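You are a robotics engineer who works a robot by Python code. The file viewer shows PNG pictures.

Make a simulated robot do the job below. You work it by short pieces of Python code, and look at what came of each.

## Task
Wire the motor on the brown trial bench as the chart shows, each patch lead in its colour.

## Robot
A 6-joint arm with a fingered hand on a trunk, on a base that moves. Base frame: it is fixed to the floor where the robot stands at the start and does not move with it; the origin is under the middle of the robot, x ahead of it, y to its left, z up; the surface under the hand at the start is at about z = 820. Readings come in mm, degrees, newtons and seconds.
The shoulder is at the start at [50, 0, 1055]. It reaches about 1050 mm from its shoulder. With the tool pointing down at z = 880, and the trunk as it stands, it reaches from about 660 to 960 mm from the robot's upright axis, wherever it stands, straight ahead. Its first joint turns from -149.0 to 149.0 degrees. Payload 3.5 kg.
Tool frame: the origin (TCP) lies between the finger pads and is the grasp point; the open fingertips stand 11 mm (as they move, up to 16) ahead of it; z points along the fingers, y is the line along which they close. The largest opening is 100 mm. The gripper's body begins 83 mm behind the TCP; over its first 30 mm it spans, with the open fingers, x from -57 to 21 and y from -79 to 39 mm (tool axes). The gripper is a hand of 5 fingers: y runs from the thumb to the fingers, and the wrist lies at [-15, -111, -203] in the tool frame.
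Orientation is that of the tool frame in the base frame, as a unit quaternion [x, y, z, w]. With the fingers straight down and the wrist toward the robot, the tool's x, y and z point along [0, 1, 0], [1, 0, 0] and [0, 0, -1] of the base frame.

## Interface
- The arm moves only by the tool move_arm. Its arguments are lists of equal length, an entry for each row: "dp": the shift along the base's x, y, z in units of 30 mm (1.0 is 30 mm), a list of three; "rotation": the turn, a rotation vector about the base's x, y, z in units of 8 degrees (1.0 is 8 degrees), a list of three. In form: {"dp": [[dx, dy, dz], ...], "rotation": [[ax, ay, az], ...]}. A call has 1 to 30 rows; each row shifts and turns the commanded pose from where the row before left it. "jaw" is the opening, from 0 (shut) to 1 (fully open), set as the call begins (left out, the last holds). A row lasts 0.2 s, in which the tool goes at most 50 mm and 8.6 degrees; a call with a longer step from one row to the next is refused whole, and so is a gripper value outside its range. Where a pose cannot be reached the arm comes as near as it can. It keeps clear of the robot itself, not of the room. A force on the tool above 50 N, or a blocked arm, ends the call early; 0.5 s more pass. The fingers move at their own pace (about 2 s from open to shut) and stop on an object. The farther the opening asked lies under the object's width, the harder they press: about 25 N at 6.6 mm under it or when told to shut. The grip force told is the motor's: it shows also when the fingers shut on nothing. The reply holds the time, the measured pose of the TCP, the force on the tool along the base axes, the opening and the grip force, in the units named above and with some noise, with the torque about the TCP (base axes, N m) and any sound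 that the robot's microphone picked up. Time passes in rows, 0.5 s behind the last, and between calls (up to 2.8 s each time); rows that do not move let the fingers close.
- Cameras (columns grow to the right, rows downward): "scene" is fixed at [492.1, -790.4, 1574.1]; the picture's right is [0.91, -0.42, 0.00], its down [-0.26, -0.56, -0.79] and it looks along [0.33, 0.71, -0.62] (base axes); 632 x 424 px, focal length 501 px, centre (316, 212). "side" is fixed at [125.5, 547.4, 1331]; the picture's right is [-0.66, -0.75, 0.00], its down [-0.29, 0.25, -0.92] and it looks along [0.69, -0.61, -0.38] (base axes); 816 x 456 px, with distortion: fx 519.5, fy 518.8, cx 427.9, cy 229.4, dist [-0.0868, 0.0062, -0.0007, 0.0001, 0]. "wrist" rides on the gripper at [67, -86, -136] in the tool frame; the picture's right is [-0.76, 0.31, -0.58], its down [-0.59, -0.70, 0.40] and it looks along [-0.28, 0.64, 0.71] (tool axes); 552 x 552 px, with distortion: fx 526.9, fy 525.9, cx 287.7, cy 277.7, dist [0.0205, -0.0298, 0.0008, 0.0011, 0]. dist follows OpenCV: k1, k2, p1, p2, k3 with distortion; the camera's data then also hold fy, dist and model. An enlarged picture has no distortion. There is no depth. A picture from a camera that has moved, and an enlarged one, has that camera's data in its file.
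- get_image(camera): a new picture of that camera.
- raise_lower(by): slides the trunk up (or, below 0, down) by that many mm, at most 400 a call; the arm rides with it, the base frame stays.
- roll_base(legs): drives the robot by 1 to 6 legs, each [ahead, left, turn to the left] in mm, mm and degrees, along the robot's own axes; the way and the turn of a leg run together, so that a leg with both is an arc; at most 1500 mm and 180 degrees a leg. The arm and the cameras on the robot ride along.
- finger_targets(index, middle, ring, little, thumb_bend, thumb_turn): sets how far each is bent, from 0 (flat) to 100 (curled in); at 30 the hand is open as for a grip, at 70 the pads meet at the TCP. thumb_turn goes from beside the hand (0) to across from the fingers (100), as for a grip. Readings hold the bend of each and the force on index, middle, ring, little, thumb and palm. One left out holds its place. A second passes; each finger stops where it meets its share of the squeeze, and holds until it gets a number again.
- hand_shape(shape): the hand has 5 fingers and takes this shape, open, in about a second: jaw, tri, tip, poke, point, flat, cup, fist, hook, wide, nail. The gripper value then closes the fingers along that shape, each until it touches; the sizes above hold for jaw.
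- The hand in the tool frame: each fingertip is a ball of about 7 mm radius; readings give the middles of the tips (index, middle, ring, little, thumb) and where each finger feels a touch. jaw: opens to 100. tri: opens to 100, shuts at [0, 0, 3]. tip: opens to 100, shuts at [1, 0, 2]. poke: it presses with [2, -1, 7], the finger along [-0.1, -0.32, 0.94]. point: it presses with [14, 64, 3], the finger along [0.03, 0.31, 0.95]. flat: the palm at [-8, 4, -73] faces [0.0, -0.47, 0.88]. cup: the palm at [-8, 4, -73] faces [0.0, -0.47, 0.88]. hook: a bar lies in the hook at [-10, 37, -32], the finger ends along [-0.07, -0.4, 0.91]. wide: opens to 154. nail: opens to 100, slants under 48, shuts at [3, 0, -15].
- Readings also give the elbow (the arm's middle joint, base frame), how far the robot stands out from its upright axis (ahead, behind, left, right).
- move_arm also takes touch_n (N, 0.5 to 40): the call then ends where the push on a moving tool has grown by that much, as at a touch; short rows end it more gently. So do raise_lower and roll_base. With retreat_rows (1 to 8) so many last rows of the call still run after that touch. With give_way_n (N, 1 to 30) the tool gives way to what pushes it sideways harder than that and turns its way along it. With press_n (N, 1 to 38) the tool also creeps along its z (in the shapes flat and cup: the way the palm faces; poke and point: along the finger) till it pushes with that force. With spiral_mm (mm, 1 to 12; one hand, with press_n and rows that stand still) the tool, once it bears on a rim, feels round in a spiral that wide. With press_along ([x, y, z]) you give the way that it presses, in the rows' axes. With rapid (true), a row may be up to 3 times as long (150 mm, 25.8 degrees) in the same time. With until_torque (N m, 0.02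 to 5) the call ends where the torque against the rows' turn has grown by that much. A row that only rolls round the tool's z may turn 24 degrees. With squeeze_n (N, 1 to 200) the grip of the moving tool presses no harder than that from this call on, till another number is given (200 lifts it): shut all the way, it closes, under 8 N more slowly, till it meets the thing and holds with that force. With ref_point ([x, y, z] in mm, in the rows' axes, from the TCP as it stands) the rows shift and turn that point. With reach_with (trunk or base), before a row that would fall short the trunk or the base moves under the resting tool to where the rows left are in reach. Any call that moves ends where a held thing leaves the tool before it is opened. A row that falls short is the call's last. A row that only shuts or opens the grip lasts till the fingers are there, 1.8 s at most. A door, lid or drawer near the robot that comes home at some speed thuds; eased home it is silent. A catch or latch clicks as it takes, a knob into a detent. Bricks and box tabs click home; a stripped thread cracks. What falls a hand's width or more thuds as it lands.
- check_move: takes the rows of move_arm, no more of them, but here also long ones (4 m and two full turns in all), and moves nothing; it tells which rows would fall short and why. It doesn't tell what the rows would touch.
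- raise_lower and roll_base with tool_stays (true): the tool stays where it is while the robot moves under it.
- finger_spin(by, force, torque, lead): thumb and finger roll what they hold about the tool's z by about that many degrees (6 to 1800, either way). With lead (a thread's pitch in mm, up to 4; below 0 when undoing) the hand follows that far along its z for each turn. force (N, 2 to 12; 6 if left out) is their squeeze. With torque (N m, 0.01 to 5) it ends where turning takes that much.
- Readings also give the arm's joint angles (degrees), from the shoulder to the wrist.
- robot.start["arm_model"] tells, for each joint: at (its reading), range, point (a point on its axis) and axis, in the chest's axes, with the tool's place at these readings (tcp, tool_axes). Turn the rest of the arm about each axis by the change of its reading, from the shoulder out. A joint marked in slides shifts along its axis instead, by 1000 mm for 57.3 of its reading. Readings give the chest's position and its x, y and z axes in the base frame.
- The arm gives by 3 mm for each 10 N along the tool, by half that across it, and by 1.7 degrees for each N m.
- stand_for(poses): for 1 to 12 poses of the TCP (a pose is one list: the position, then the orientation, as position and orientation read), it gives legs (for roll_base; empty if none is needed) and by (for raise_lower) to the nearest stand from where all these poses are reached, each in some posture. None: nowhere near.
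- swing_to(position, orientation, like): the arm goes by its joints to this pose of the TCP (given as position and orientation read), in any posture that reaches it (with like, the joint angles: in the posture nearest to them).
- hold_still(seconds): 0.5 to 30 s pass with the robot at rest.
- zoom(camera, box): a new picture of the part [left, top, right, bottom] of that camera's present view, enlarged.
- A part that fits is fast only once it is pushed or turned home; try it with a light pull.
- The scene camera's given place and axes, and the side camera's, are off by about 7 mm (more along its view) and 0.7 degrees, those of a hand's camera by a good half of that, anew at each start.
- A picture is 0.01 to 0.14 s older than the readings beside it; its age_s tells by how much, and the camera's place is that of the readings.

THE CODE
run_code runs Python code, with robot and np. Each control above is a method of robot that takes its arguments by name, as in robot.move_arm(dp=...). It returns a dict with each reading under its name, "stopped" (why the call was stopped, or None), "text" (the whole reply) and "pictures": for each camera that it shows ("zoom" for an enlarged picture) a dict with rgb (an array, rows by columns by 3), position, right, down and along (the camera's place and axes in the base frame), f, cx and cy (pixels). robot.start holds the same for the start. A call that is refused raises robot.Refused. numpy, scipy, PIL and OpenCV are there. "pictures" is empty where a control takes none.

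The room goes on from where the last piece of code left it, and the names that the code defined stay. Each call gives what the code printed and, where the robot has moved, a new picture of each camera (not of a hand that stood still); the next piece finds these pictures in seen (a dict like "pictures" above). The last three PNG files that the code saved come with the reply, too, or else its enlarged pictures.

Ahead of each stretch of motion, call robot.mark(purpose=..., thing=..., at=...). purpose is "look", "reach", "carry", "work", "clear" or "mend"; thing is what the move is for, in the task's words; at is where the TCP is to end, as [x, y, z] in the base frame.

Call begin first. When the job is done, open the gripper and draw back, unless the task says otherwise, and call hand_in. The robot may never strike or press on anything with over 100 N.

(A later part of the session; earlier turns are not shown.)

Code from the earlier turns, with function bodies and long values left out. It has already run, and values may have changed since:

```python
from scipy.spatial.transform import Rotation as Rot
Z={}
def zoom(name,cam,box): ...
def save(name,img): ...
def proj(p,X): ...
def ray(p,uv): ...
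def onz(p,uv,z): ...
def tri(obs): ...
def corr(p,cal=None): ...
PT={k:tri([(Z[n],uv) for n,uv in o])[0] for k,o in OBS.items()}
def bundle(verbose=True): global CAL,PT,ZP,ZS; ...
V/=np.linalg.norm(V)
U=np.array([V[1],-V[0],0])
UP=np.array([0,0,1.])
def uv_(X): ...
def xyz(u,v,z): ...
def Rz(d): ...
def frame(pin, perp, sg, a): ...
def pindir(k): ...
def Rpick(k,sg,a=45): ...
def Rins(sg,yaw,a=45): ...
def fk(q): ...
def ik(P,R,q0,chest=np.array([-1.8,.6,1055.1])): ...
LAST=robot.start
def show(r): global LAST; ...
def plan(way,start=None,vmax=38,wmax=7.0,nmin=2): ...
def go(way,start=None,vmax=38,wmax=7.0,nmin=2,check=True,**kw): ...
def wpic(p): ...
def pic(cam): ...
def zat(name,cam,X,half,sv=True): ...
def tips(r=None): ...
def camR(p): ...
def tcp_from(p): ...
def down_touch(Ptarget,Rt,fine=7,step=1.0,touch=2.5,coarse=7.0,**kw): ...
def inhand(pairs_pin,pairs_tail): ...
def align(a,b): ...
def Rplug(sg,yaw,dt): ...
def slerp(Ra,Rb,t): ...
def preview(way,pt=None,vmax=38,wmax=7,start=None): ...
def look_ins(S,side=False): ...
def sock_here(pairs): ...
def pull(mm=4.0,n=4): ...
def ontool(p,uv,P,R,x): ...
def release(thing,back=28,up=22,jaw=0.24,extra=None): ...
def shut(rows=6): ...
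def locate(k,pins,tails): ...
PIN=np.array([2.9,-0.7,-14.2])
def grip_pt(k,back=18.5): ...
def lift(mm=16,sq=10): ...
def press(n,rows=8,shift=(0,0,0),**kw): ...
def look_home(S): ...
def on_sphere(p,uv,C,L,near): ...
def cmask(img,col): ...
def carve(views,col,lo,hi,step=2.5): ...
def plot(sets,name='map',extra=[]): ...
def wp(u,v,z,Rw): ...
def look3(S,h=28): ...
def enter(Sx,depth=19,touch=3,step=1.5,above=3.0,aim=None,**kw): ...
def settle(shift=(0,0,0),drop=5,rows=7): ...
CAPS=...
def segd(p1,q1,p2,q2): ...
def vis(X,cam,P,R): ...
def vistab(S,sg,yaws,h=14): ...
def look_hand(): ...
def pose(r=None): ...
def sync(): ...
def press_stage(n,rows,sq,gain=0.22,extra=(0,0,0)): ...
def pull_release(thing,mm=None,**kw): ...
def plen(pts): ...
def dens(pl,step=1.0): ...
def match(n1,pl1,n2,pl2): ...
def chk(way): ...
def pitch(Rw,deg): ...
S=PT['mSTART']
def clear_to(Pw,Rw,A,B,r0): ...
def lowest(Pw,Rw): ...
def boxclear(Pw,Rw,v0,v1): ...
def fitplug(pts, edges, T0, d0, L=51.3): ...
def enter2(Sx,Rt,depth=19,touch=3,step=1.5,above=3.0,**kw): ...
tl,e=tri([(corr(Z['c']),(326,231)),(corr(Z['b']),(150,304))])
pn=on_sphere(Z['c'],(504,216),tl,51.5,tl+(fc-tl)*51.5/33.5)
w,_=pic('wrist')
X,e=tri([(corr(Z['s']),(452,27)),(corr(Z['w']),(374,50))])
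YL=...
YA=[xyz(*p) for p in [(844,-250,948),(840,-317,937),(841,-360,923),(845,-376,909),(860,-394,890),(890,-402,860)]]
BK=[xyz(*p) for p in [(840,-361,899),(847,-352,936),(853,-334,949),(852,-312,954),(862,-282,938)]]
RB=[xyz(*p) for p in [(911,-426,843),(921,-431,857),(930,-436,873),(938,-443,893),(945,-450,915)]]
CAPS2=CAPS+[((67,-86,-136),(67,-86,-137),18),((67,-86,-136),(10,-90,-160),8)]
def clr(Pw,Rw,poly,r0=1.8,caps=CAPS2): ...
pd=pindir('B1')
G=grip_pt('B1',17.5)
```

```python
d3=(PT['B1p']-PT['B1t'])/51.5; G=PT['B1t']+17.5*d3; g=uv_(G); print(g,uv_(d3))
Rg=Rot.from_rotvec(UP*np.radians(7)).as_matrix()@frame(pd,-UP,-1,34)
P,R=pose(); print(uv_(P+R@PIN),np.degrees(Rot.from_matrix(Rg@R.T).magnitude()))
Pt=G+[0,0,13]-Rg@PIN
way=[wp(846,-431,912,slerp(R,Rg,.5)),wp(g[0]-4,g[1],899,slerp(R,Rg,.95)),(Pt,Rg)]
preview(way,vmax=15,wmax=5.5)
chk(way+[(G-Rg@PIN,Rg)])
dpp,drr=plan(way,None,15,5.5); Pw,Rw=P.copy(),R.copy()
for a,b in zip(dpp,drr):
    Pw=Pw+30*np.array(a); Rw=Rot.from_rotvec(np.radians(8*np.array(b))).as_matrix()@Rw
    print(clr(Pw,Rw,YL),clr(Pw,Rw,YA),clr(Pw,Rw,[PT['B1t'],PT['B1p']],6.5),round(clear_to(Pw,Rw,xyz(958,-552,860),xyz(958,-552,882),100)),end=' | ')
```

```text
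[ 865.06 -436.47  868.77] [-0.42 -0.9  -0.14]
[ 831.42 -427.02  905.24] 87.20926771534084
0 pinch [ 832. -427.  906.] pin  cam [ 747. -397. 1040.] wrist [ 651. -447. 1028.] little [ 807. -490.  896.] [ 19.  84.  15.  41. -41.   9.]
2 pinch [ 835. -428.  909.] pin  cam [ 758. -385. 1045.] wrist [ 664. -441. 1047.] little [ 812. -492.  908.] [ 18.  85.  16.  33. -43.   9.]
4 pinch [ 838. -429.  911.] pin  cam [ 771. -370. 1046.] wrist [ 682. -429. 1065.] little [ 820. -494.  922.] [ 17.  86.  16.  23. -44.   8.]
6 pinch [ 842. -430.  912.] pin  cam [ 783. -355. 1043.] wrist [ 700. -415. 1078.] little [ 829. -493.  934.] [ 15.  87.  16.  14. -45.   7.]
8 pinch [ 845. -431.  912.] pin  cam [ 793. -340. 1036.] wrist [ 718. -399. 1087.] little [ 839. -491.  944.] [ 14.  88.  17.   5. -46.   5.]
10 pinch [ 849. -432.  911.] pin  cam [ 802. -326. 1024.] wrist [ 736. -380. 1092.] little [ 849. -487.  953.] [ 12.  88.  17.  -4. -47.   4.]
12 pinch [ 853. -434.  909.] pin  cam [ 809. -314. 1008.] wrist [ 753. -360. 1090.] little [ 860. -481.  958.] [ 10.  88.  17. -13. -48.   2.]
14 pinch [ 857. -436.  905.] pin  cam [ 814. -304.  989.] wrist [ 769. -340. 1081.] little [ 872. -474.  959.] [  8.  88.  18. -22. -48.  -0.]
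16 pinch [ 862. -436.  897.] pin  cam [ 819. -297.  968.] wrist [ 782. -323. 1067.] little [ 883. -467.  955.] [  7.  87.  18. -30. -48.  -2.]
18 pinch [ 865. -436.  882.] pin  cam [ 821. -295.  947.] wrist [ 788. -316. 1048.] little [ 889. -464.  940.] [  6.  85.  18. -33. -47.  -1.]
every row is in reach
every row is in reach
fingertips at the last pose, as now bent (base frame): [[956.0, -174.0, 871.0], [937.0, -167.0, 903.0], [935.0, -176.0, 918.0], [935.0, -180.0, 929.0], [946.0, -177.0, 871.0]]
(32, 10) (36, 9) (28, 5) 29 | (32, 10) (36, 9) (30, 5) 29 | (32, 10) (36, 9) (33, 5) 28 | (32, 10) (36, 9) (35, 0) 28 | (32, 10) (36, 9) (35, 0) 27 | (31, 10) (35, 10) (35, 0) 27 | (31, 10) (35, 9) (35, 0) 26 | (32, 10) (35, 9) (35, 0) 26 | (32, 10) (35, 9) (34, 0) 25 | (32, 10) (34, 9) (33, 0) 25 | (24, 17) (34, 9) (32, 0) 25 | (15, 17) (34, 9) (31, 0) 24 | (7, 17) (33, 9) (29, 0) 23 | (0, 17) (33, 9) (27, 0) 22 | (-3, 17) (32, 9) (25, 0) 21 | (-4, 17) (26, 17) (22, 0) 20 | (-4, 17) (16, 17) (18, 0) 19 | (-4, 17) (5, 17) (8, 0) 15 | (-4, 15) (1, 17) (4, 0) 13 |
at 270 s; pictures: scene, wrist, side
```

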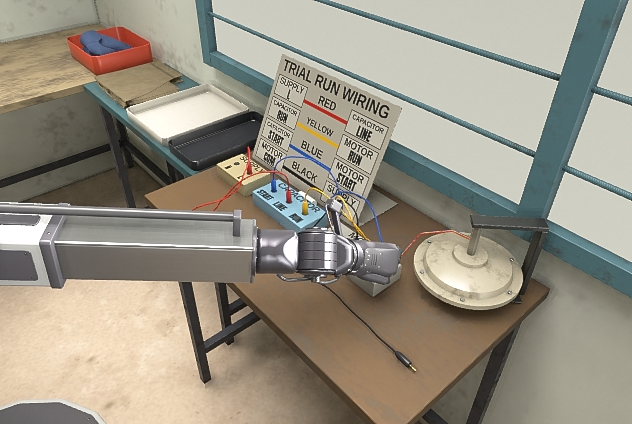

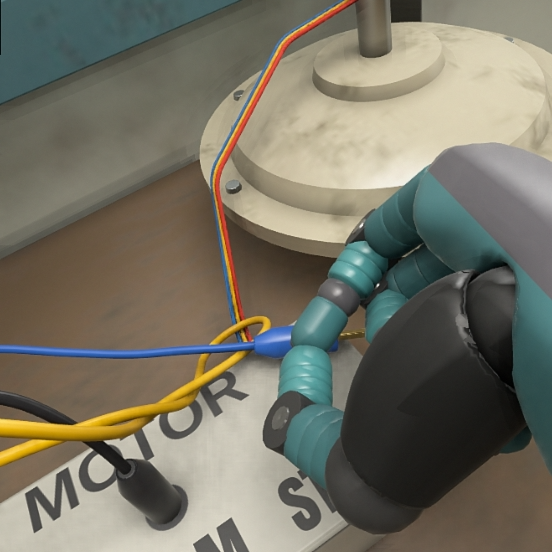

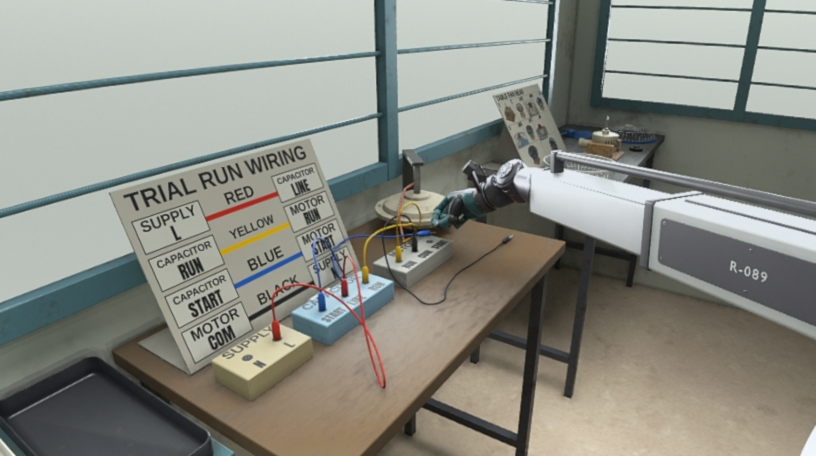

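```python
Rz=lambda a: Rot.from_rotvec(UP*np.radians(a)).as_matrix()
R2=Rz(7)@Rg
way=[wp(846,-431,912,slerp(R,R2,.5)),wp(g[0]-5,g[1],899,slerp(R2,Rg,.3)),(Pt,Rg)]
robot.mark(purpose='mend',thing='reach for the toppled blue plug on the motor box',at=Pt.tolist())
r=go(way,vmax=15,wmax=5.5,jaw=0.22,squeeze_n=5)
sync()
zat('a','scene',G,20); zat('b','wrist',G,110); zat('c','side',G,22)
T=tips()
for n in 'abc': print(n,proj(corr(Z[n]),[PT['B1p'],PT['B1t'],G,T[0],T[4]]).round(1).tolist())
print([uv_(t) for t in T])
```

```text
t 274.9 stop None P [953.0, -187.2, 872.7] q [0.687, 0.664, -0.21, 0.204] F [-0.1, 0.3, 0.0] M [-0.04, -0.01, -0.01] w 21.9 gf 0.1
   ff [0.0, 0.1, 0.1, 0.1, 0.0, 0.1] tips [[2.8, 18.3, -14.2], [-9.1, -12.2, -33.5], [-23.6, -17.0, -40.2], [-33.1, -15.1, -49.2], [3.1, -17.7, -15.0]] J [5.9, 85.5, 0.0, 18.4, -33.7, -46.9, -0.9] chest [-0.0, 0.6, 1112.5]
   rows 21 err [0.07 0.63 1.08] [-0.08 -0.08 -0.16]
   settled by [-1.05 -1.51  0.63]
a [[382.3, 346.3], [283.0, 144.7], [316.0, 211.7], [406.9, 131.2], [243.7, 175.6]]
b [[314.2, 438.8], [252.4, 176.6], [275.9, 276.4], [414.5, 167.4], [334.9, 392.1]]
c [[533.5, 213.8], [342.0, 232.0], [408.1, 225.8], [352.3, 142.9], [452.3, 189.1]]
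[array([ 883.36, -441.87,  882.92]), array([ 854.64, -431.45,  905.53]), array([ 847.49, -437.8 ,  919.2 ]), array([ 848.4 , -441.07,  931.98]), array([ 849.36, -430.  ,  883.36])]
at 275 s; pictures: scene, wrist, side, a.png, b.png, c.png
```

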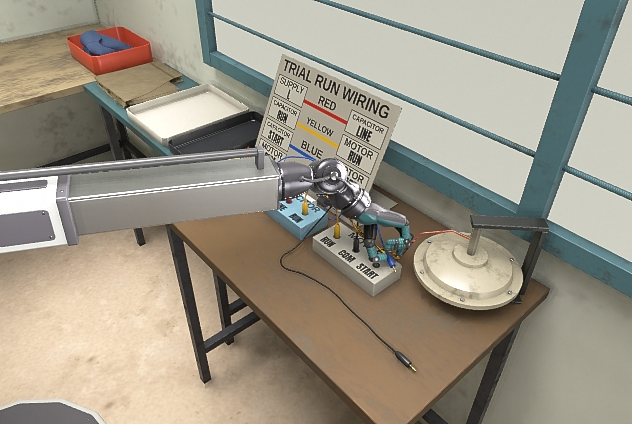

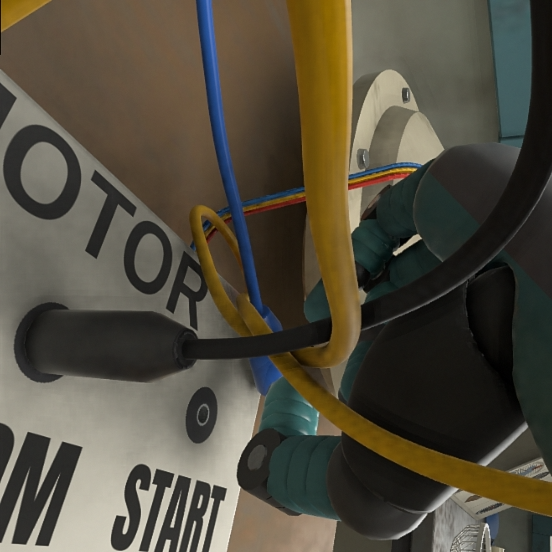

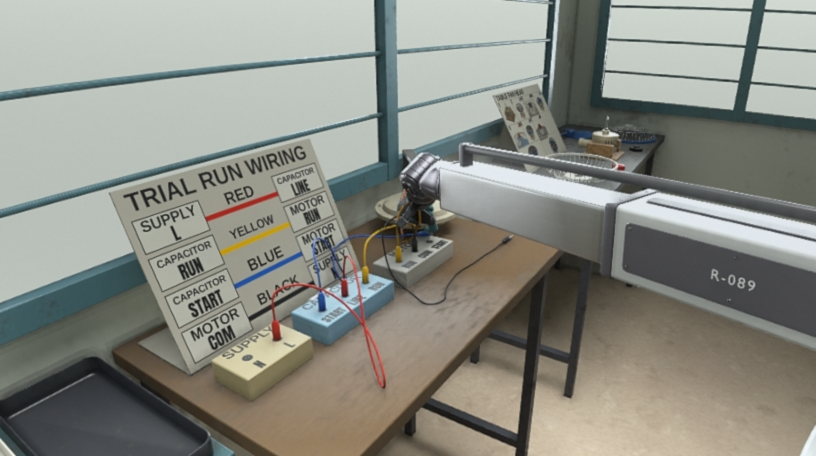

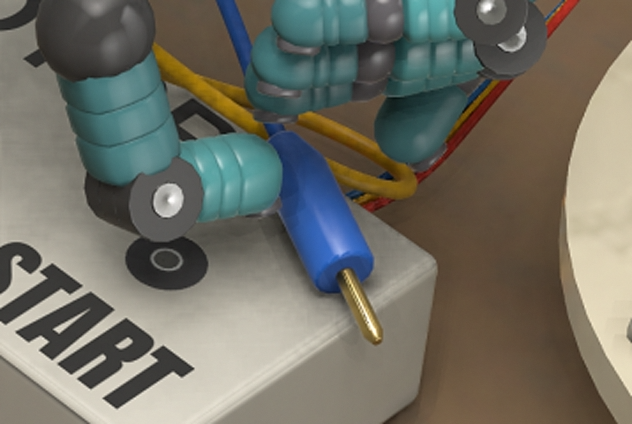

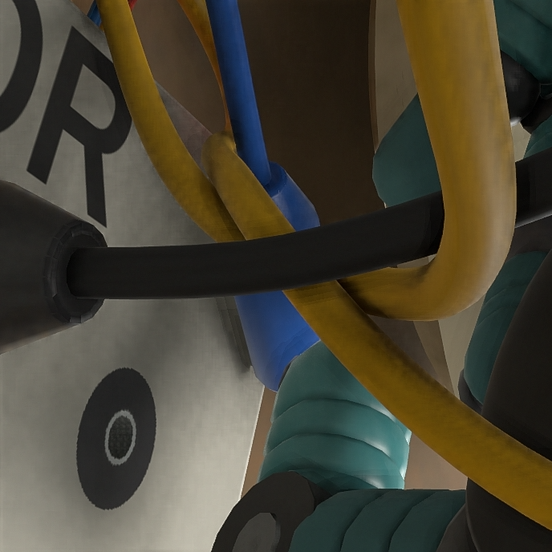

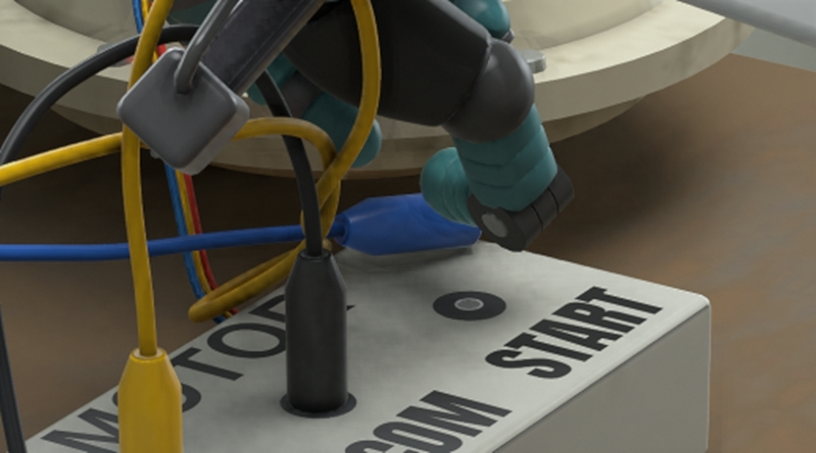

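```python
tl,e=tri([(corr(Z['a']),(280,138)),(corr(Z['c']),(339,229)),(corr(Z['b']),(266,180))]); print('tail',uv_(tl),e)
pn=on_sphere(Z['a'],(377,341),tl,51.5,PT['B1p']); print('pin',uv_(pn))
d3=(pn-tl)/51.5; G=tl+17.5*d3; print(uv_(G),uv_(d3))
P,R=pose(); T=tips(); mid=P+R@np.array([3.4,-0.6,-15.0])
print(uv_(G-mid))
```

```text
tail [ 872.06 -420.05  872.79] [np.float64(0.11707005269395657), np.float64(0.7204936182905095), np.float64(0.7399952695422118)]
pin [ 850.15 -466.02  865.17]
[ 864.61 -435.67  870.2 ] [-0.43 -0.89 -0.15]
[  0.33   0.56 -13.63]
at 275 s; pictures: none, as the robot has not moved
```

```python
d_=G-mid; d_[2]=869.0-mid[2]
robot.mark(purpose='mend',thing='grip the toppled blue plug',at=(P+d_).tolist())
w=np.array([.25,.33,.27,.15,0]); dp=np.outer(w,d_)
r=show(robot.move_arm(dp=(dp/30).tolist(),rotation=[[0,0,0]]*len(dp))); print(r.get('touch'))
sync(); print([uv_(t) for t in tips()[[0,4]]])
zat('a','scene',G,20); zat('c','side',G,22)
```

```text
t 276.0 stop None P [954.4, -186.4, 857.8] q [0.688, 0.664, -0.21, 0.205] F [-0.4, 0.3, 0.2] M [0.0, 0.01, -0.02] w 21.9 gf 0.1
   ff [0.0, 0.0, 0.1, 0.0, 0.0, 0.0] tips [[2.8, 18.3, -14.2], [-9.1, -12.2, -33.5], [-23.6, -17.0, -40.2], [-33.1, -15.1, -49.2], [3.1, -17.7, -15.0]] J [5.9, 84.4, 0.0, 18.6, -34.3, -46.0, -0.1] chest [-0.0, 0.6, 1112.5]
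None
   settled by [-0.72 -0.81  2.59]
[array([ 884.91, -441.5 ,  868.04]), array([ 850.93, -429.59,  868.42])]
at 276 s; pictures: scene, wrist, side, a.png, c.png
```

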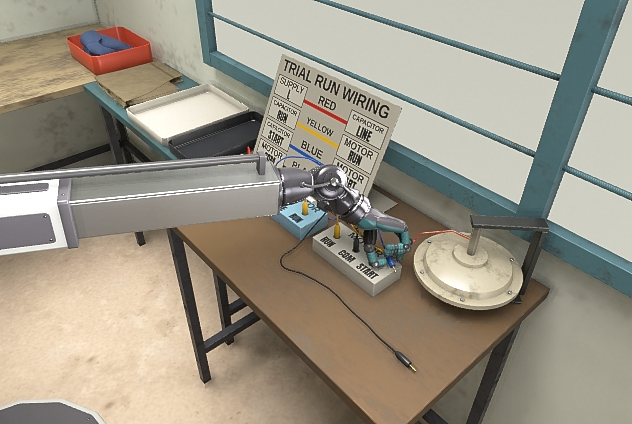

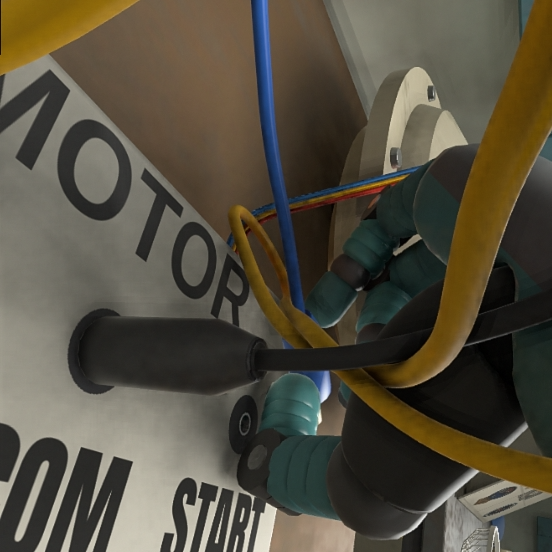

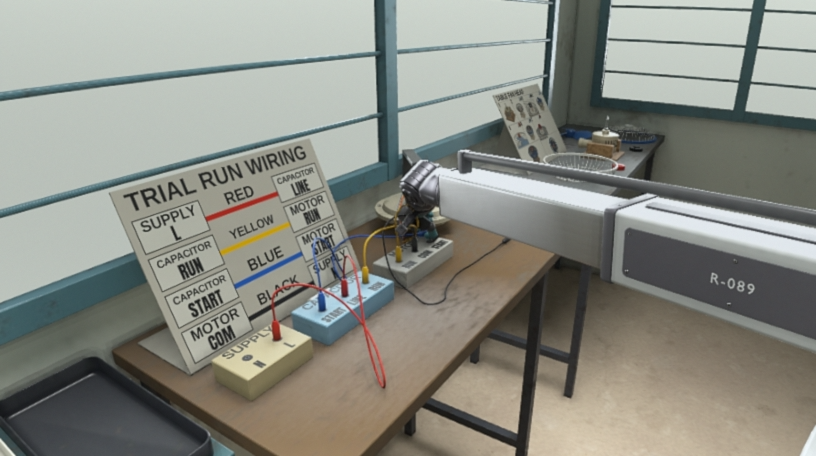

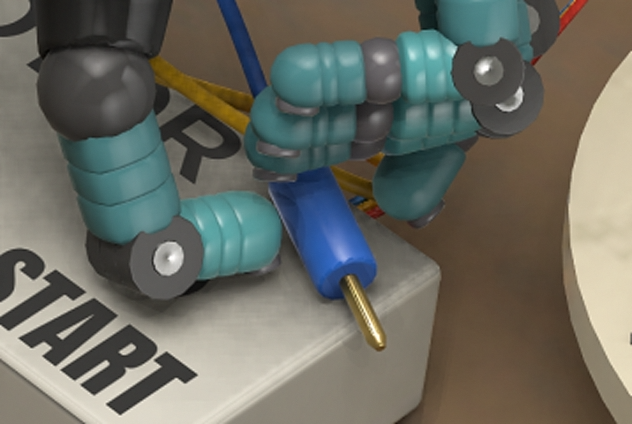

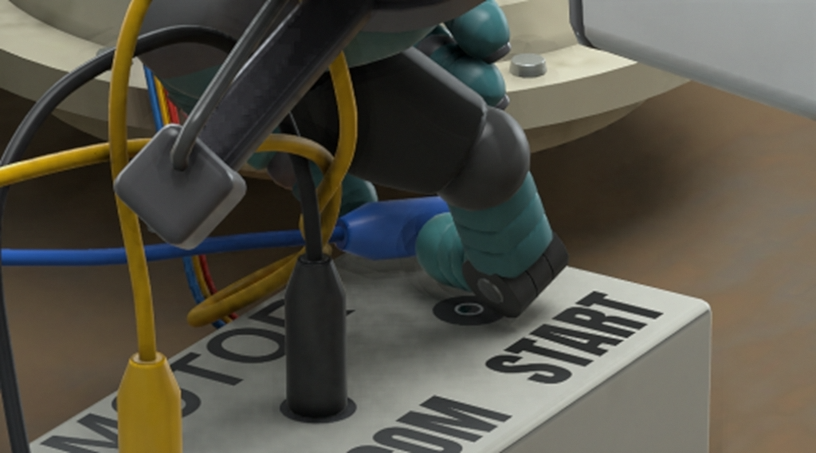

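```python
P,R=pose(); sh=-2.0*R[:,1]*[1,1,0]
rows=9; dp=np.zeros((rows,3)); dp[:2]=sh/2
r=show(robot.move_arm(dp=(dp/30).tolist(),rotation=[[0,0,0]]*rows,jaw=0.0,squeeze_n=5)); print(r.get('touch'),[uv_(t) for t in tips()[[0,4]]])
zat('a','scene',G,20); zat('b','wrist',G,80)
```

```text
t 278.3 stop None P [951.0, -186.0, 858.2] q [0.687, 0.664, -0.21, 0.204] F [0.0, 0.0, -0.6] M [0.0, 0.03, -0.01] w 14.6 gf 5.1
   ff [1.3, 0.1, 0.0, 0.0, 1.2, 0.0] tips [[3.0, 14.4, -15.2], [-7.9, -14.2, -37.8], [-24.5, -17.8, -44.2], [-31.5, -17.3, -54.9], [1.1, -9.8, -16.7]] J [5.9, 84.4, 0.0, 18.4, -34.2, -46.0, -0.2] chest [-0.0, 0.6, 1112.5]
[[4.1, 9.5, -14.6], None, None, None, [2.0, -3.5, -12.8]] [array([ 878.29, -438.25,  869.13]), array([ 855.06, -431.41,  871.4 ])]
at 278 s; pictures: scene, wrist, side, a.png, b.png
```

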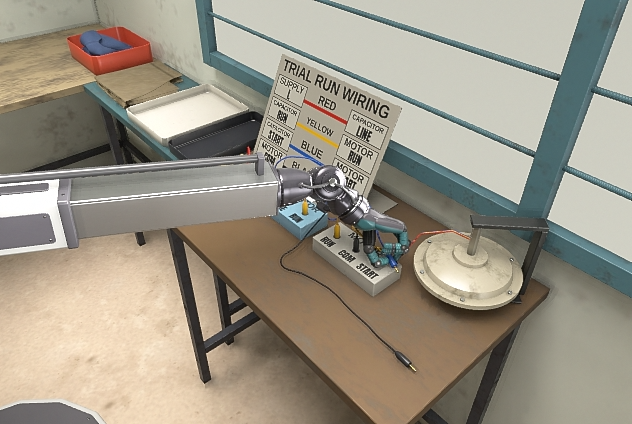

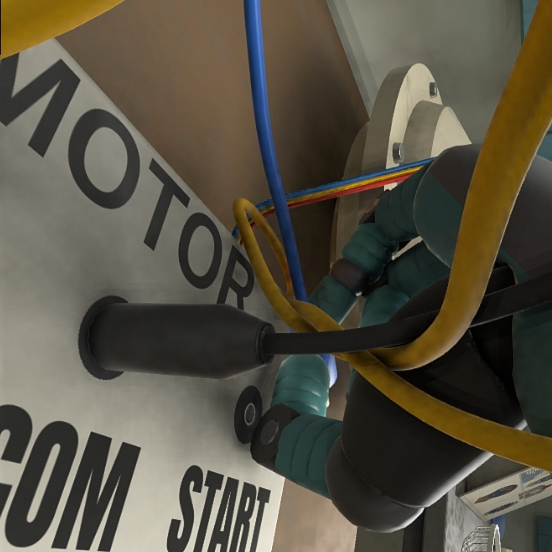

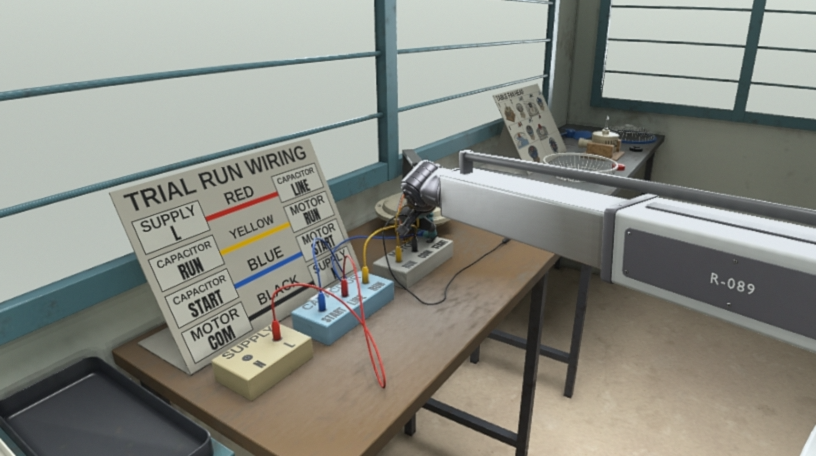

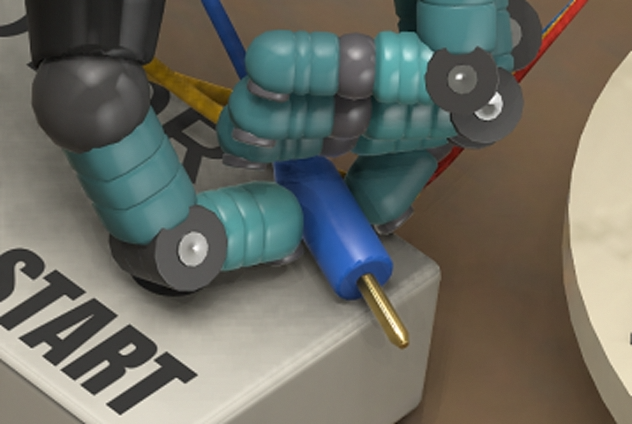

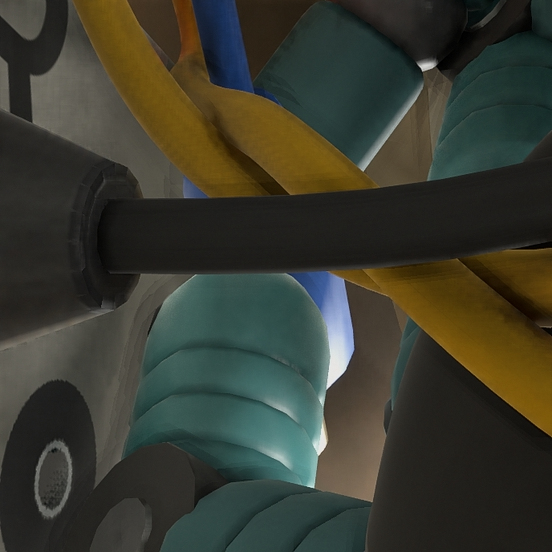

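```python
r=show(robot.hold_still(seconds=1.0)); print(r.get('touch'),[uv_(t) for t in tips()[[0,4]]],r['bend'])
zat('a','scene',G,16); zat('c','side',G,16)
```

```text
t 279.3 stop None P [951.0, -186.0, 858.4] q [0.687, 0.664, -0.21, 0.204] F [0.5, -0.7, 1.1] M [-0.02, -0.02, -0.02] w 12.0 gf 5.3
   ff [2.7, 0.0, 0.0, 0.0, 2.8, 0.0] tips [[2.9, 14.2, -14.5], [-7.8, -15.2, -46.5], [-22.9, -18.6, -52.0], [-32.1, -17.5, -59.5], [2.8, -10.2, -15.8]] J [5.9, 84.4, 0.0, 18.4, -34.2, -46.0, -0.2] chest [-0.0, 0.6, 1112.5]
[[3.5, 9.2, -15.4], None, None, None, [2.0, -3.9, -12.6]] [array([ 877.95, -438.64,  868.81]), array([ 854.97, -430.43,  869.9 ])] [74.0, 100.0, 100.0, 100.0, 52.0, 100.0]
at 279 s; pictures: scene, wrist, side, a.png, c.png
```

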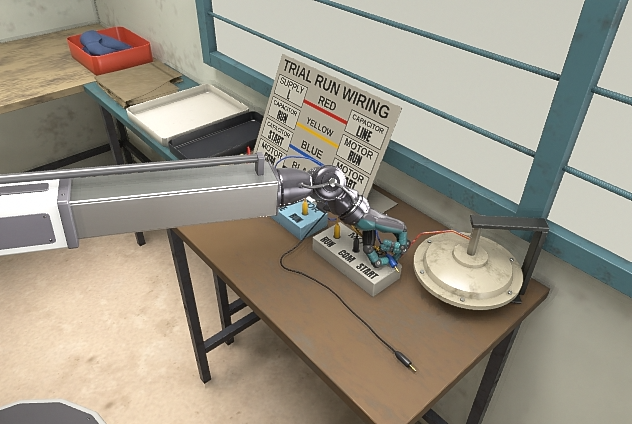

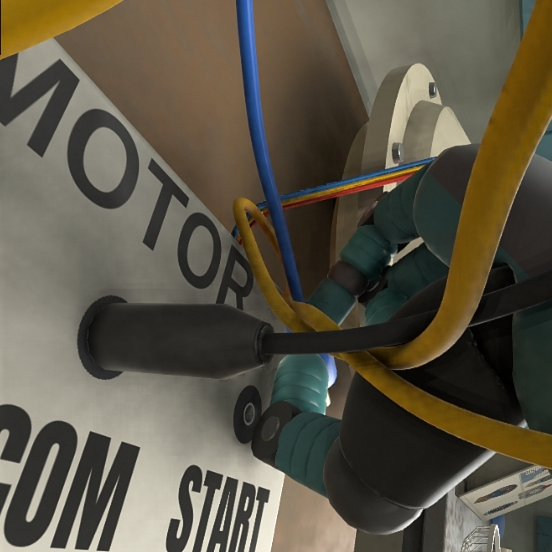

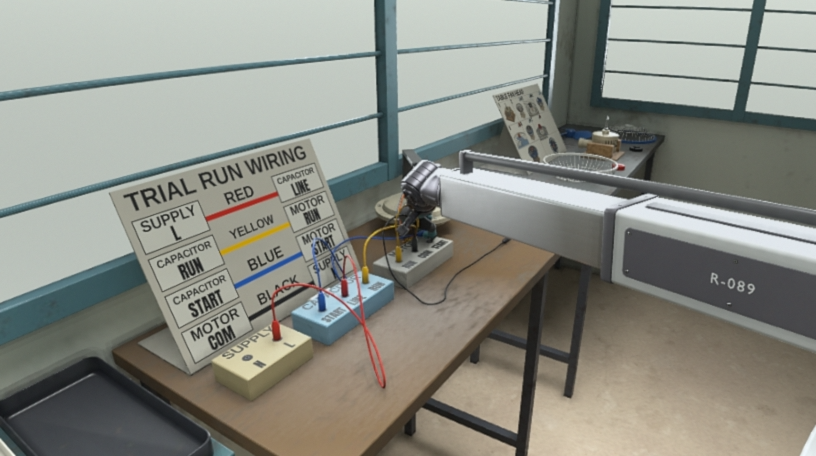

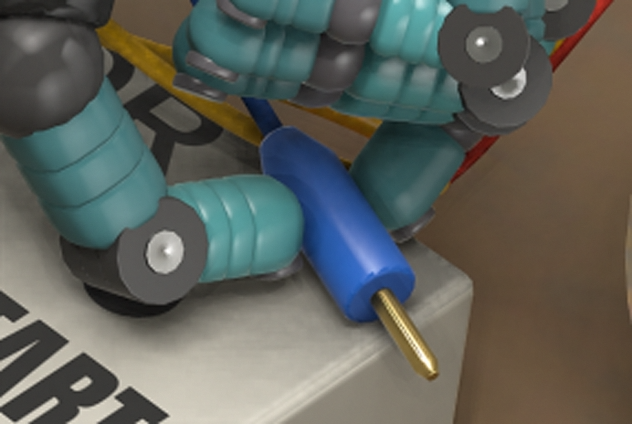

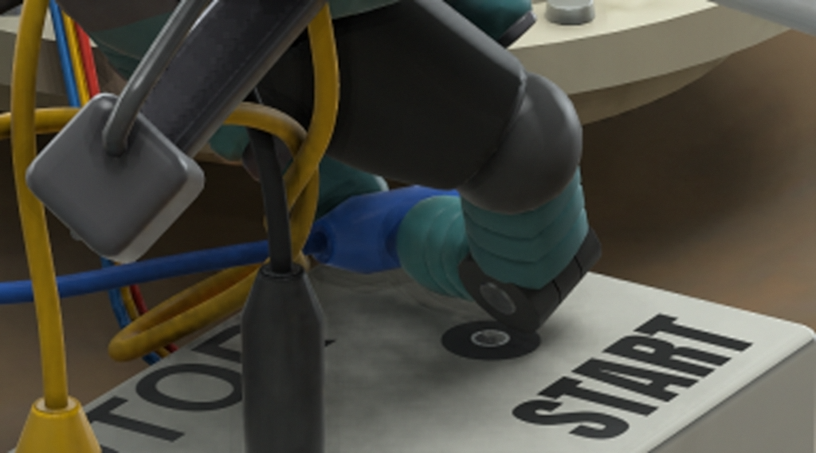

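```python
P,R=pose()
pt=(pn-P)@R+[0,2,0]; dt=d3@R
robot.mark(purpose='mend',thing='lift the blue plug again for MOTOR START',at=(P+[0,0,18]).tolist())
r=lift(18,10); sync()
P,R=pose(); C=P+R@(pt-24*dt)
zat('a','scene',C,16); zat('b','wrist',C,80); zat('c','side',C,16)
for n in 'abc': print(n,'pin,face,tail',proj(corr(Z[n]),[P+R@pt,P+R@(pt-18*dt),P+R@(pt-51.5*dt)]).round(1).tolist())
```

```text
t 280.3 stop None P [951.2, -186.4, 876.9] q [0.687, 0.664, -0.21, 0.205] F [-0.2, -0.5, 0.2] M [0.0, 0.0, -0.02] w 10.6 gf 10.2
   ff [7.5, 0.0, 0.1, 0.0, 7.4, 0.2] tips [[2.9, 14.2, -14.5], [-8.6, -14.9, -48.6], [-23.2, -18.6, -54.5], [-31.8, -17.2, -62.6], [1.9, -8.9, -16.3]] J [5.9, 85.7, 0.0, 18.3, -33.5, -47.1, -1.1] chest [-0.1, 0.6, 1112.5]
[[3.3, 9.4, -14.9], None, None, None, [2.0, -4.5, -13.0]]
   settled by [-0.44 -1.18 -0.86]
a pin,face,tail [[375.1, 333.5], [331.0, 242.5], [251.7, 78.7]]
b pin,face,tail [[297.9, 433.2], [281.9, 318.0], [246.0, 61.3]]
c pin,face,tail [[528.6, 217.4], [438.5, 223.8], [266.7, 236.2]]
at 280 s; pictures: scene, wrist, side, a.png, b.png, c.png
```

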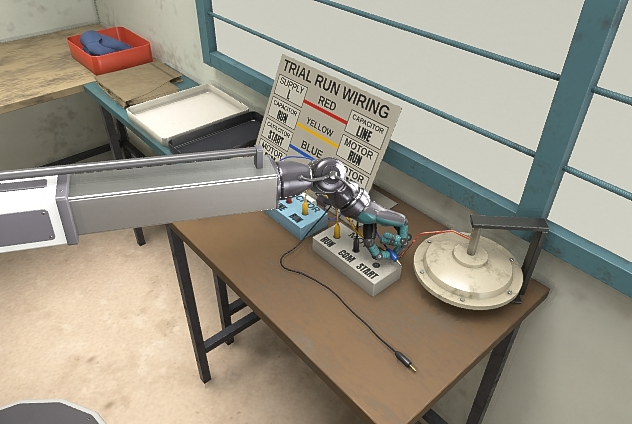

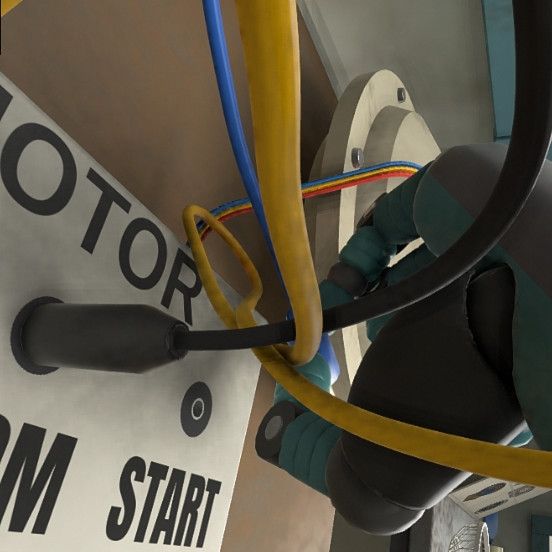

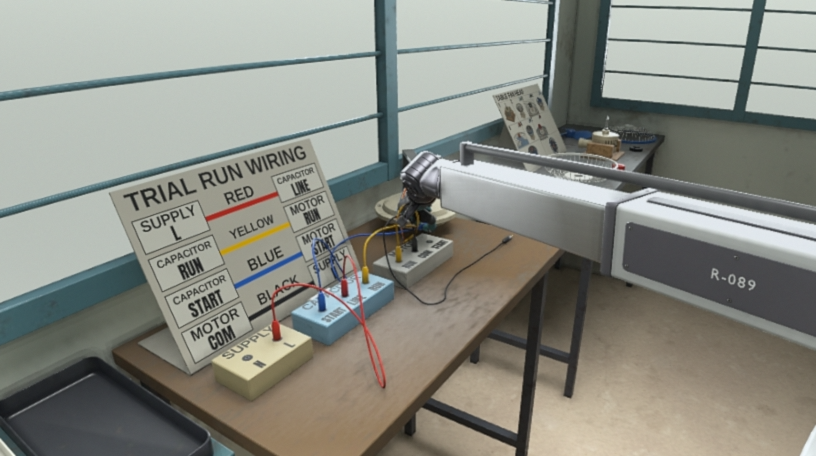

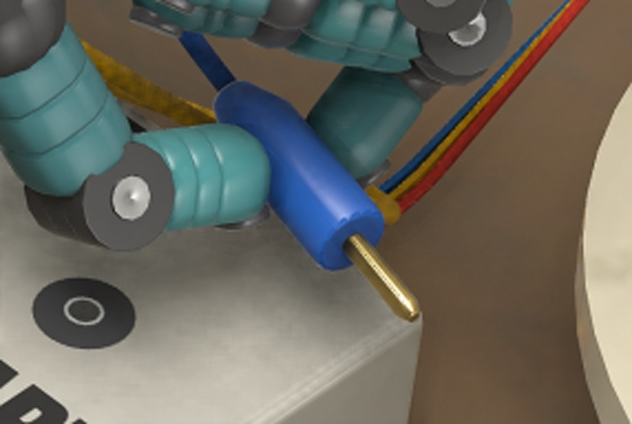

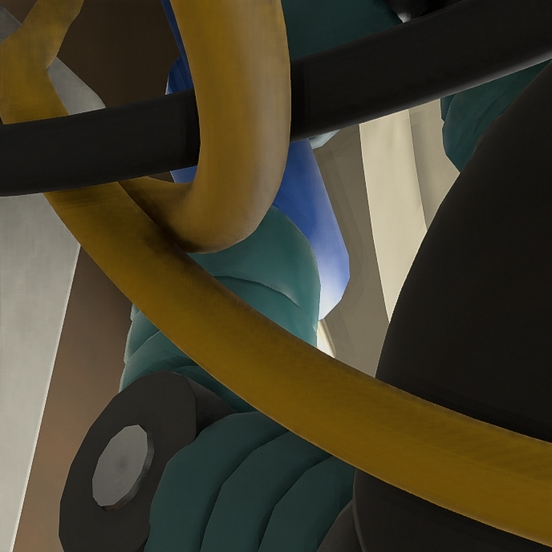

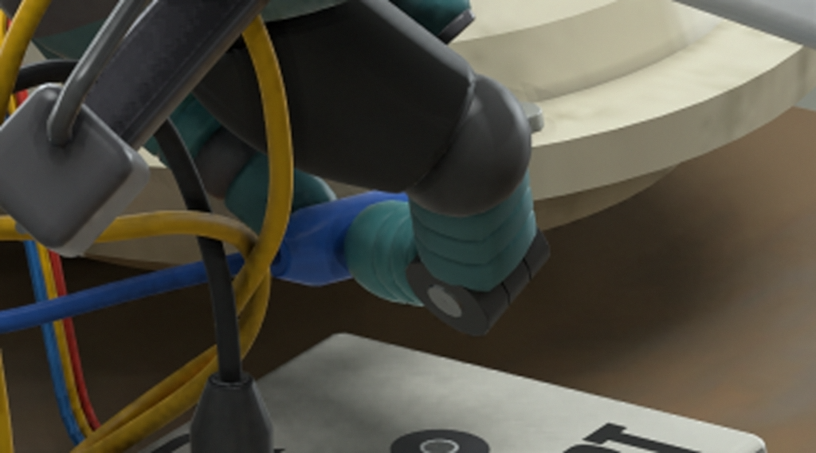

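```python
T_,d=fitplug([('a',0,(233,97),1),('a',None,(416,317),1),('a',33.5,(352,240),0.7),('c',0,(262,263),0.4)],[('c',(330,203)),('c',(400,193)),('c',(322,286)),('b',(318,165)),('b',(348,255))],P+R@(pt-51.5*dt),R@dt)
X=T_+51.3*d; print('tail',uv_(T_),'pin',uv_(X),'dir',uv_(d))
pt=(X-P)@R; dt=d@R; print(pt,dt,'a',np.degrees(np.arctan2(dt[2],-dt[0])))
mid=(np.array(LAST['fingertips'][0])+np.array(LAST['fingertips'][4]))/2
print('axis passes the tips middle at',(pt-dt*((pt-mid)@dt))-mid,'pin to pinch',(pt-mid)@dt)
for yaw in [20,30,35,40,45,50,60]:
    Ri=Rplug(-1,yaw,dt); Ph=S-[0,0,20]-Ri@pt
    print(yaw,'mCOM plug',round(clear_to(Ph,Ri,PT['mCOM'],PT['mCOM']+[0,0,30],6.5)),'motor',round(clear_to(Ph,Ri,xyz(958,-552,860),xyz(958,-552,880),100)),boxclear(Ph,Ri,-454,-268))
```

```text
res [ 0.38  0.13  0.37  0.03 -0.06 -0.03  0.06  0.12  0.14 -0.31 -0.48  0.19  0.2  -0.92 -0.33  0.51  0.49]
tail [ 871.49 -420.55  887.14] pin [ 858.47 -470.    883.12] dir [-0.25 -0.96 -0.08]
[-23.64   5.64   7.47] [-0.78  0.06  0.62] a 38.63347183812807
axis passes the tips middle at [1.05 0.94 1.23] pin to pinch 34.73602188053419
20 mCOM plug 15 motor 38 (np.float64(-7.1), [796.0, -454.0, 857.0])
30 mCOM plug 22 motor 32 (np.float64(-6.2), [797.0, -455.0, 861.0])
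35 mCOM plug 25 motor 29 (np.float64(-2.7), [800.0, -459.0, 861.0])
40 mCOM plug 28 motor 26 (np.float64(-1.7), [798.0, -457.0, 866.0])
45 mCOM plug 32 motor 24 (np.float64(-0.7), [823.0, -458.0, 867.0])
50 mCOM plug 35 motor 23 (np.float64(0.1), [826.0, -459.0, 867.0])
60 mCOM plug 41 motor 21 (np.float64(1.1), [842.0, -464.0, 863.0])
at 280 s; pictures: none, as the robot has not moved
```

```python
P,R=pose(); Ri=Rplug(-1,40,dt); Pe=S+[0,0,13]-Ri@pt; e=uv_(Pe+Ri@PIN); print(e,uv_(P+R@PIN),np.degrees(Rot.from_matrix(Ri@R.T).magnitude()))
way=[wp(858,-436,908,Rz(5)@slerp(R,Ri,.2)),wp(845,-428,920,slerp(R,Ri,.7)),(Pe,Ri)]
preview(way,pt,vmax=15,wmax=5.5)
robot.mark(purpose='mend',thing='bring the blue plug back over MOTOR START',at=Pe.tolist())
r=go(way,vmax=15,wmax=5.5); print(r.get('touch'))
sync(); P,R=pose()
zat('c','side',S+[0,0,32],19); zat('b','wrist',P+R@(pt-30*dt),60)
for n in 'bc': print(n,'sock,pin,tail',proj(corr(Z[n]),[S,P+R@pt,P+R@(pt-51.5*dt)]).round(1).tolist())
```

```text
[ 836.49 -418.29  908.51] [ 863.08 -435.6   886.17] 91.0574239245066
0 pinch [ 863. -436.  889.] pin [ 858. -470.  885.] cam [ 818. -295.  956.] wrist [ 784. -319. 1057.] little [ 885. -464.  946.] [  6.  86.  18. -32. -47.  -2.]
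2 pinch [ 860. -436.  902.] pin [ 856. -469.  893.] cam [ 811. -306.  985.] wrist [ 768. -343. 1078.] little [ 878. -472.  957.] [  8.  88.  18. -20. -46.  -5.]
4 pinch [ 857. -436.  910.] pin [ 853. -467.  896.] cam [ 801. -319. 1008.] wrist [ 750. -369. 1090.] little [ 869. -481.  960.] [ 11.  88.  18.  -8. -46.  -7.]
6 pinch [ 854. -435.  915.] pin [ 850. -463.  895.] cam [ 795. -331. 1024.] wrist [ 734. -389. 1093.] little [ 859. -488.  958.] [ 12.  89.  17.   1. -46.  -6.]
8 pinch [ 851. -433.  918.] pin [ 847. -458.  894.] cam [ 792. -341. 1038.] wrist [ 721. -403. 1092.] little [ 849. -492.  953.] [ 14.  88.  17.   7. -46.  -1.]
10 pinch [ 848. -431.  920.] pin [ 843. -451.  892.] cam [ 787. -352. 1048.] wrist [ 706. -414. 1086.] little [ 837. -493.  945.] [ 15.  88.  17.  13. -45.   5.]
12 pinch [ 845. -428.  920.] pin [ 841. -444.  889.] cam [ 778. -365. 1053.] wrist [ 690. -424. 1076.] little [ 828. -493.  934.] [ 16.  87.  16.  21. -44.   8.]
14 pinch [ 841. -425.  917.] pin [ 840. -435.  884.] cam [ 766. -377. 1052.] wrist [ 673. -434. 1057.] little [ 819. -489.  920.] [ 18.  86.  16.  30. -43.  10.]
16 pinch [ 838. -421.  912.] pin [ 840. -426.  877.] cam [ 752. -389. 1045.] wrist [ 656. -439. 1032.] little [ 813. -483.  902.] [ 19.  84.  15.  41. -40.  10.]
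18 pinch [ 836. -418.  909.] pin [ 840. -421.  874.] cam [ 744. -394. 1039.] wrist [ 648. -441. 1019.] little [ 810. -479.  893.] [ 19.  83.  15.  46. -39.   9.]
every row is in reach
t 284.4 stop None P [926.4, -158.7, 896.6] q [0.8, 0.414, 0.369, -0.228] F [-0.3, 0.6, -1.2] M [0.02, 0.02, 0.04] w 10.4 gf 9.5
   ff [7.5, 0.0, 0.1, 0.0, 7.6, 0.0] tips [[2.9, 14.2, -14.5], [-8.0, -15.0, -48.5], [-23.2, -18.6, -54.5], [-31.8, -17.2, -62.6], [2.6, -9.2, -16.4]] J [19.1, 82.7, 0.0, 15.0, 46.3, -39.4, 9.2] chest [-0.2, 0.3, 1112.5]
   rows 19 err [ 1.17  1.61 -0.76] [-0.01  0.03  0.14]
[[3.5, 9.0, -16.0], None, None, None, [1.9, -4.8, -12.9]]
   settled by [-0.68 -1.23 -0.1 ]
b sock,pin,tail [[393.1, 566.2], [358.4, 489.0], [203.2, 88.6]]
c sock,pin,tail [[406.8, 382.6], [403.7, 323.2], [404.5, 67.5]]
at 284 s; pictures: scene, wrist, side, c.png, b.png
```

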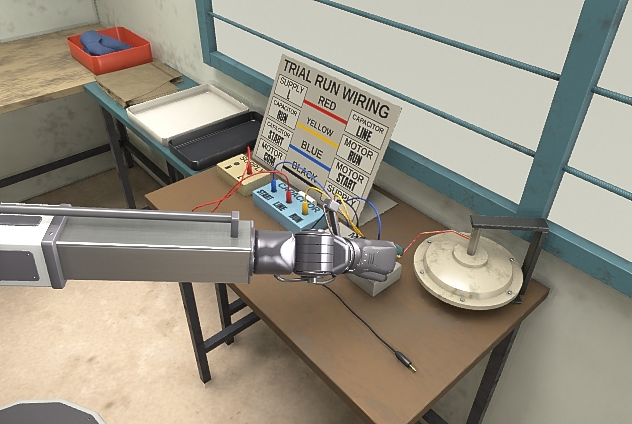

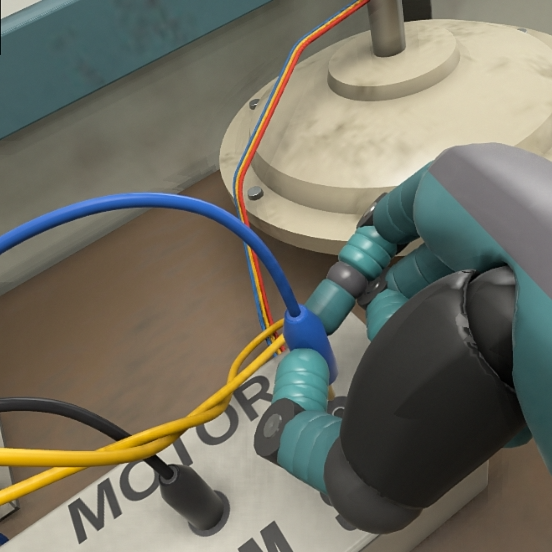

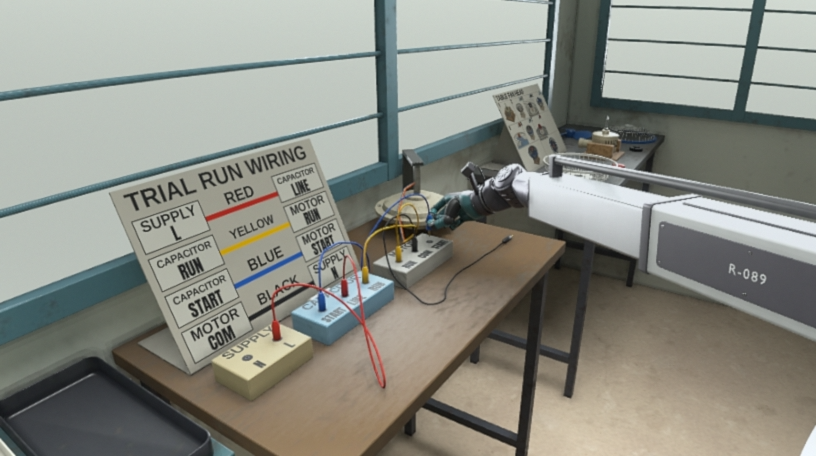

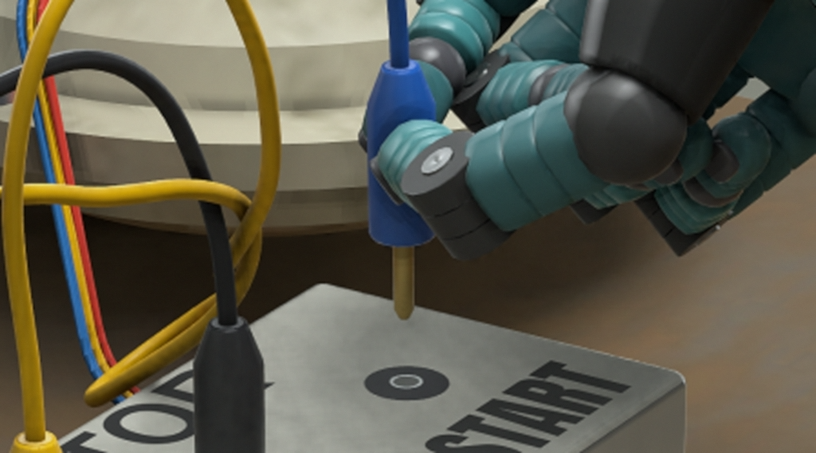

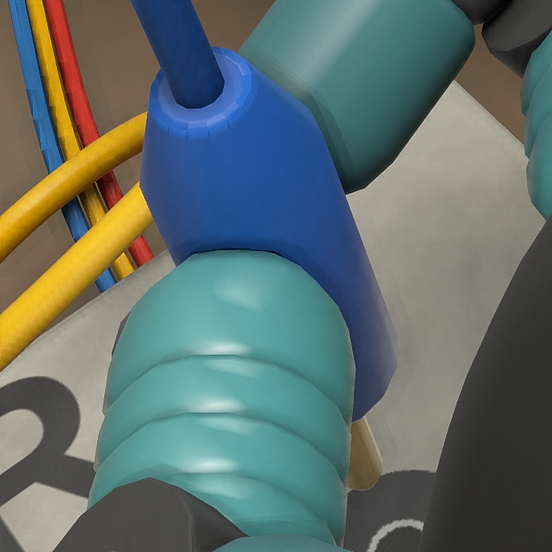

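```python
T_,d=fitplug([('b',0,(199,88),1),('c',0,(400,66),1),('c',None,(404,319),1),('b',50.5,(366,480),0.8)],[('b',(318,130)),('b',(350,205)),('b',(395,335)),('b',(143,195)),('b',(172,258)),('c',(369,230))],P+R@(pt-51.5*dt),R@dt,L=51.3)
X=T_+51.3*d; print('tail',uv_(T_),'pin',uv_(X),'dir',uv_(d),'tool',(X-P)@R,d@R)
for px in [(400,470),(430,472),(350,492)]:
    q=onz(corr(Z['b']),px,S[2]+0.3); print(uv_(q-S),np.linalg.norm((q-S)[:2]))
pt=(X-P)@R; dt=d@R
mid=(np.array(LAST['fingertips'][0])+np.array(LAST['fingertips'][4]))/2
print('axis passes the tips middle at',(pt-dt*((pt-mid)@dt))-mid,'pin to pinch',(pt-mid)@dt,'a',np.degrees(np.arctan2(dt[2],-dt[0])))
```

```text
res [ 0.24  0.    0.21 -0.21 -0.17 -0.11 -0.21 -0.08 -0.24  0.28  0.13  0.17 -0.22  0.05 -0.16 -0.26 -0.22  0.01]
tail [ 840.74 -421.06  924.62] pin [ 840.27 -421.88  873.33] dir [-0.01 -0.02 -1.  ] tool [-23.65   6.26   7.01] [-0.79  0.06  0.61]
[ 6.68 -5.68  0.3 ] 8.770910951746401
[ 4.84 -7.52  0.3 ] 8.944738444159535
[ 7.81 -1.16  0.3 ] 7.891803650581021
axis passes the tips middle at [1.09 1.5  1.25] pin to pinch 34.79438839478919 a 37.643705962350225
at 284 s; pictures: none, as the robot has not moved
```

```python
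Sx=S+0.1*U-0.8*V
robot.mark(purpose='work',thing='blue patch lead plug into MOTOR START',at=(Sx-[0,0,18]-R@pt).tolist())
r=enter(Sx,touch=4)
zat('c','side',S+[0,0,22],19); zat('b','wrist',pose()[0]+pose()[1]@(pt-30*dt),60)
```

```text
t 287.5 stop stopped in row 13: the force on the tool changed by as much as was asked; the commanded pose now lies on the row's line, as far along as the tool got P [925.1, -161.0, 877.9] q [0.797, 0.413, 0.375, -0.232] F [0.9, -0.2, 0.0] M [-0.03, 0.01, -0.01] w 10.0 gf 9.8
   ff [7.9, 0.0, 0.0, 0.0, 6.9, 0.0] tips [[3.5, 14.9, -15.3], [-8.0, -15.0, -48.5], [-23.2, -18.6, -54.5], [-31.8, -17.2, -62.6], [3.2, -8.7, -17.0]] J [19.4, 81.0, 0.0, 15.2, 49.4, -38.5, 6.4] chest [-0.2, 0.2, 1112.5]
   pin vs socket [-0.01 -0.32 -6.36] touch [[3.9, 10.3, -14.8], None, None, None, [3.0, -2.9, -13.7]] []
at 287 s; pictures: scene, wrist, side, c.png, b.png
```

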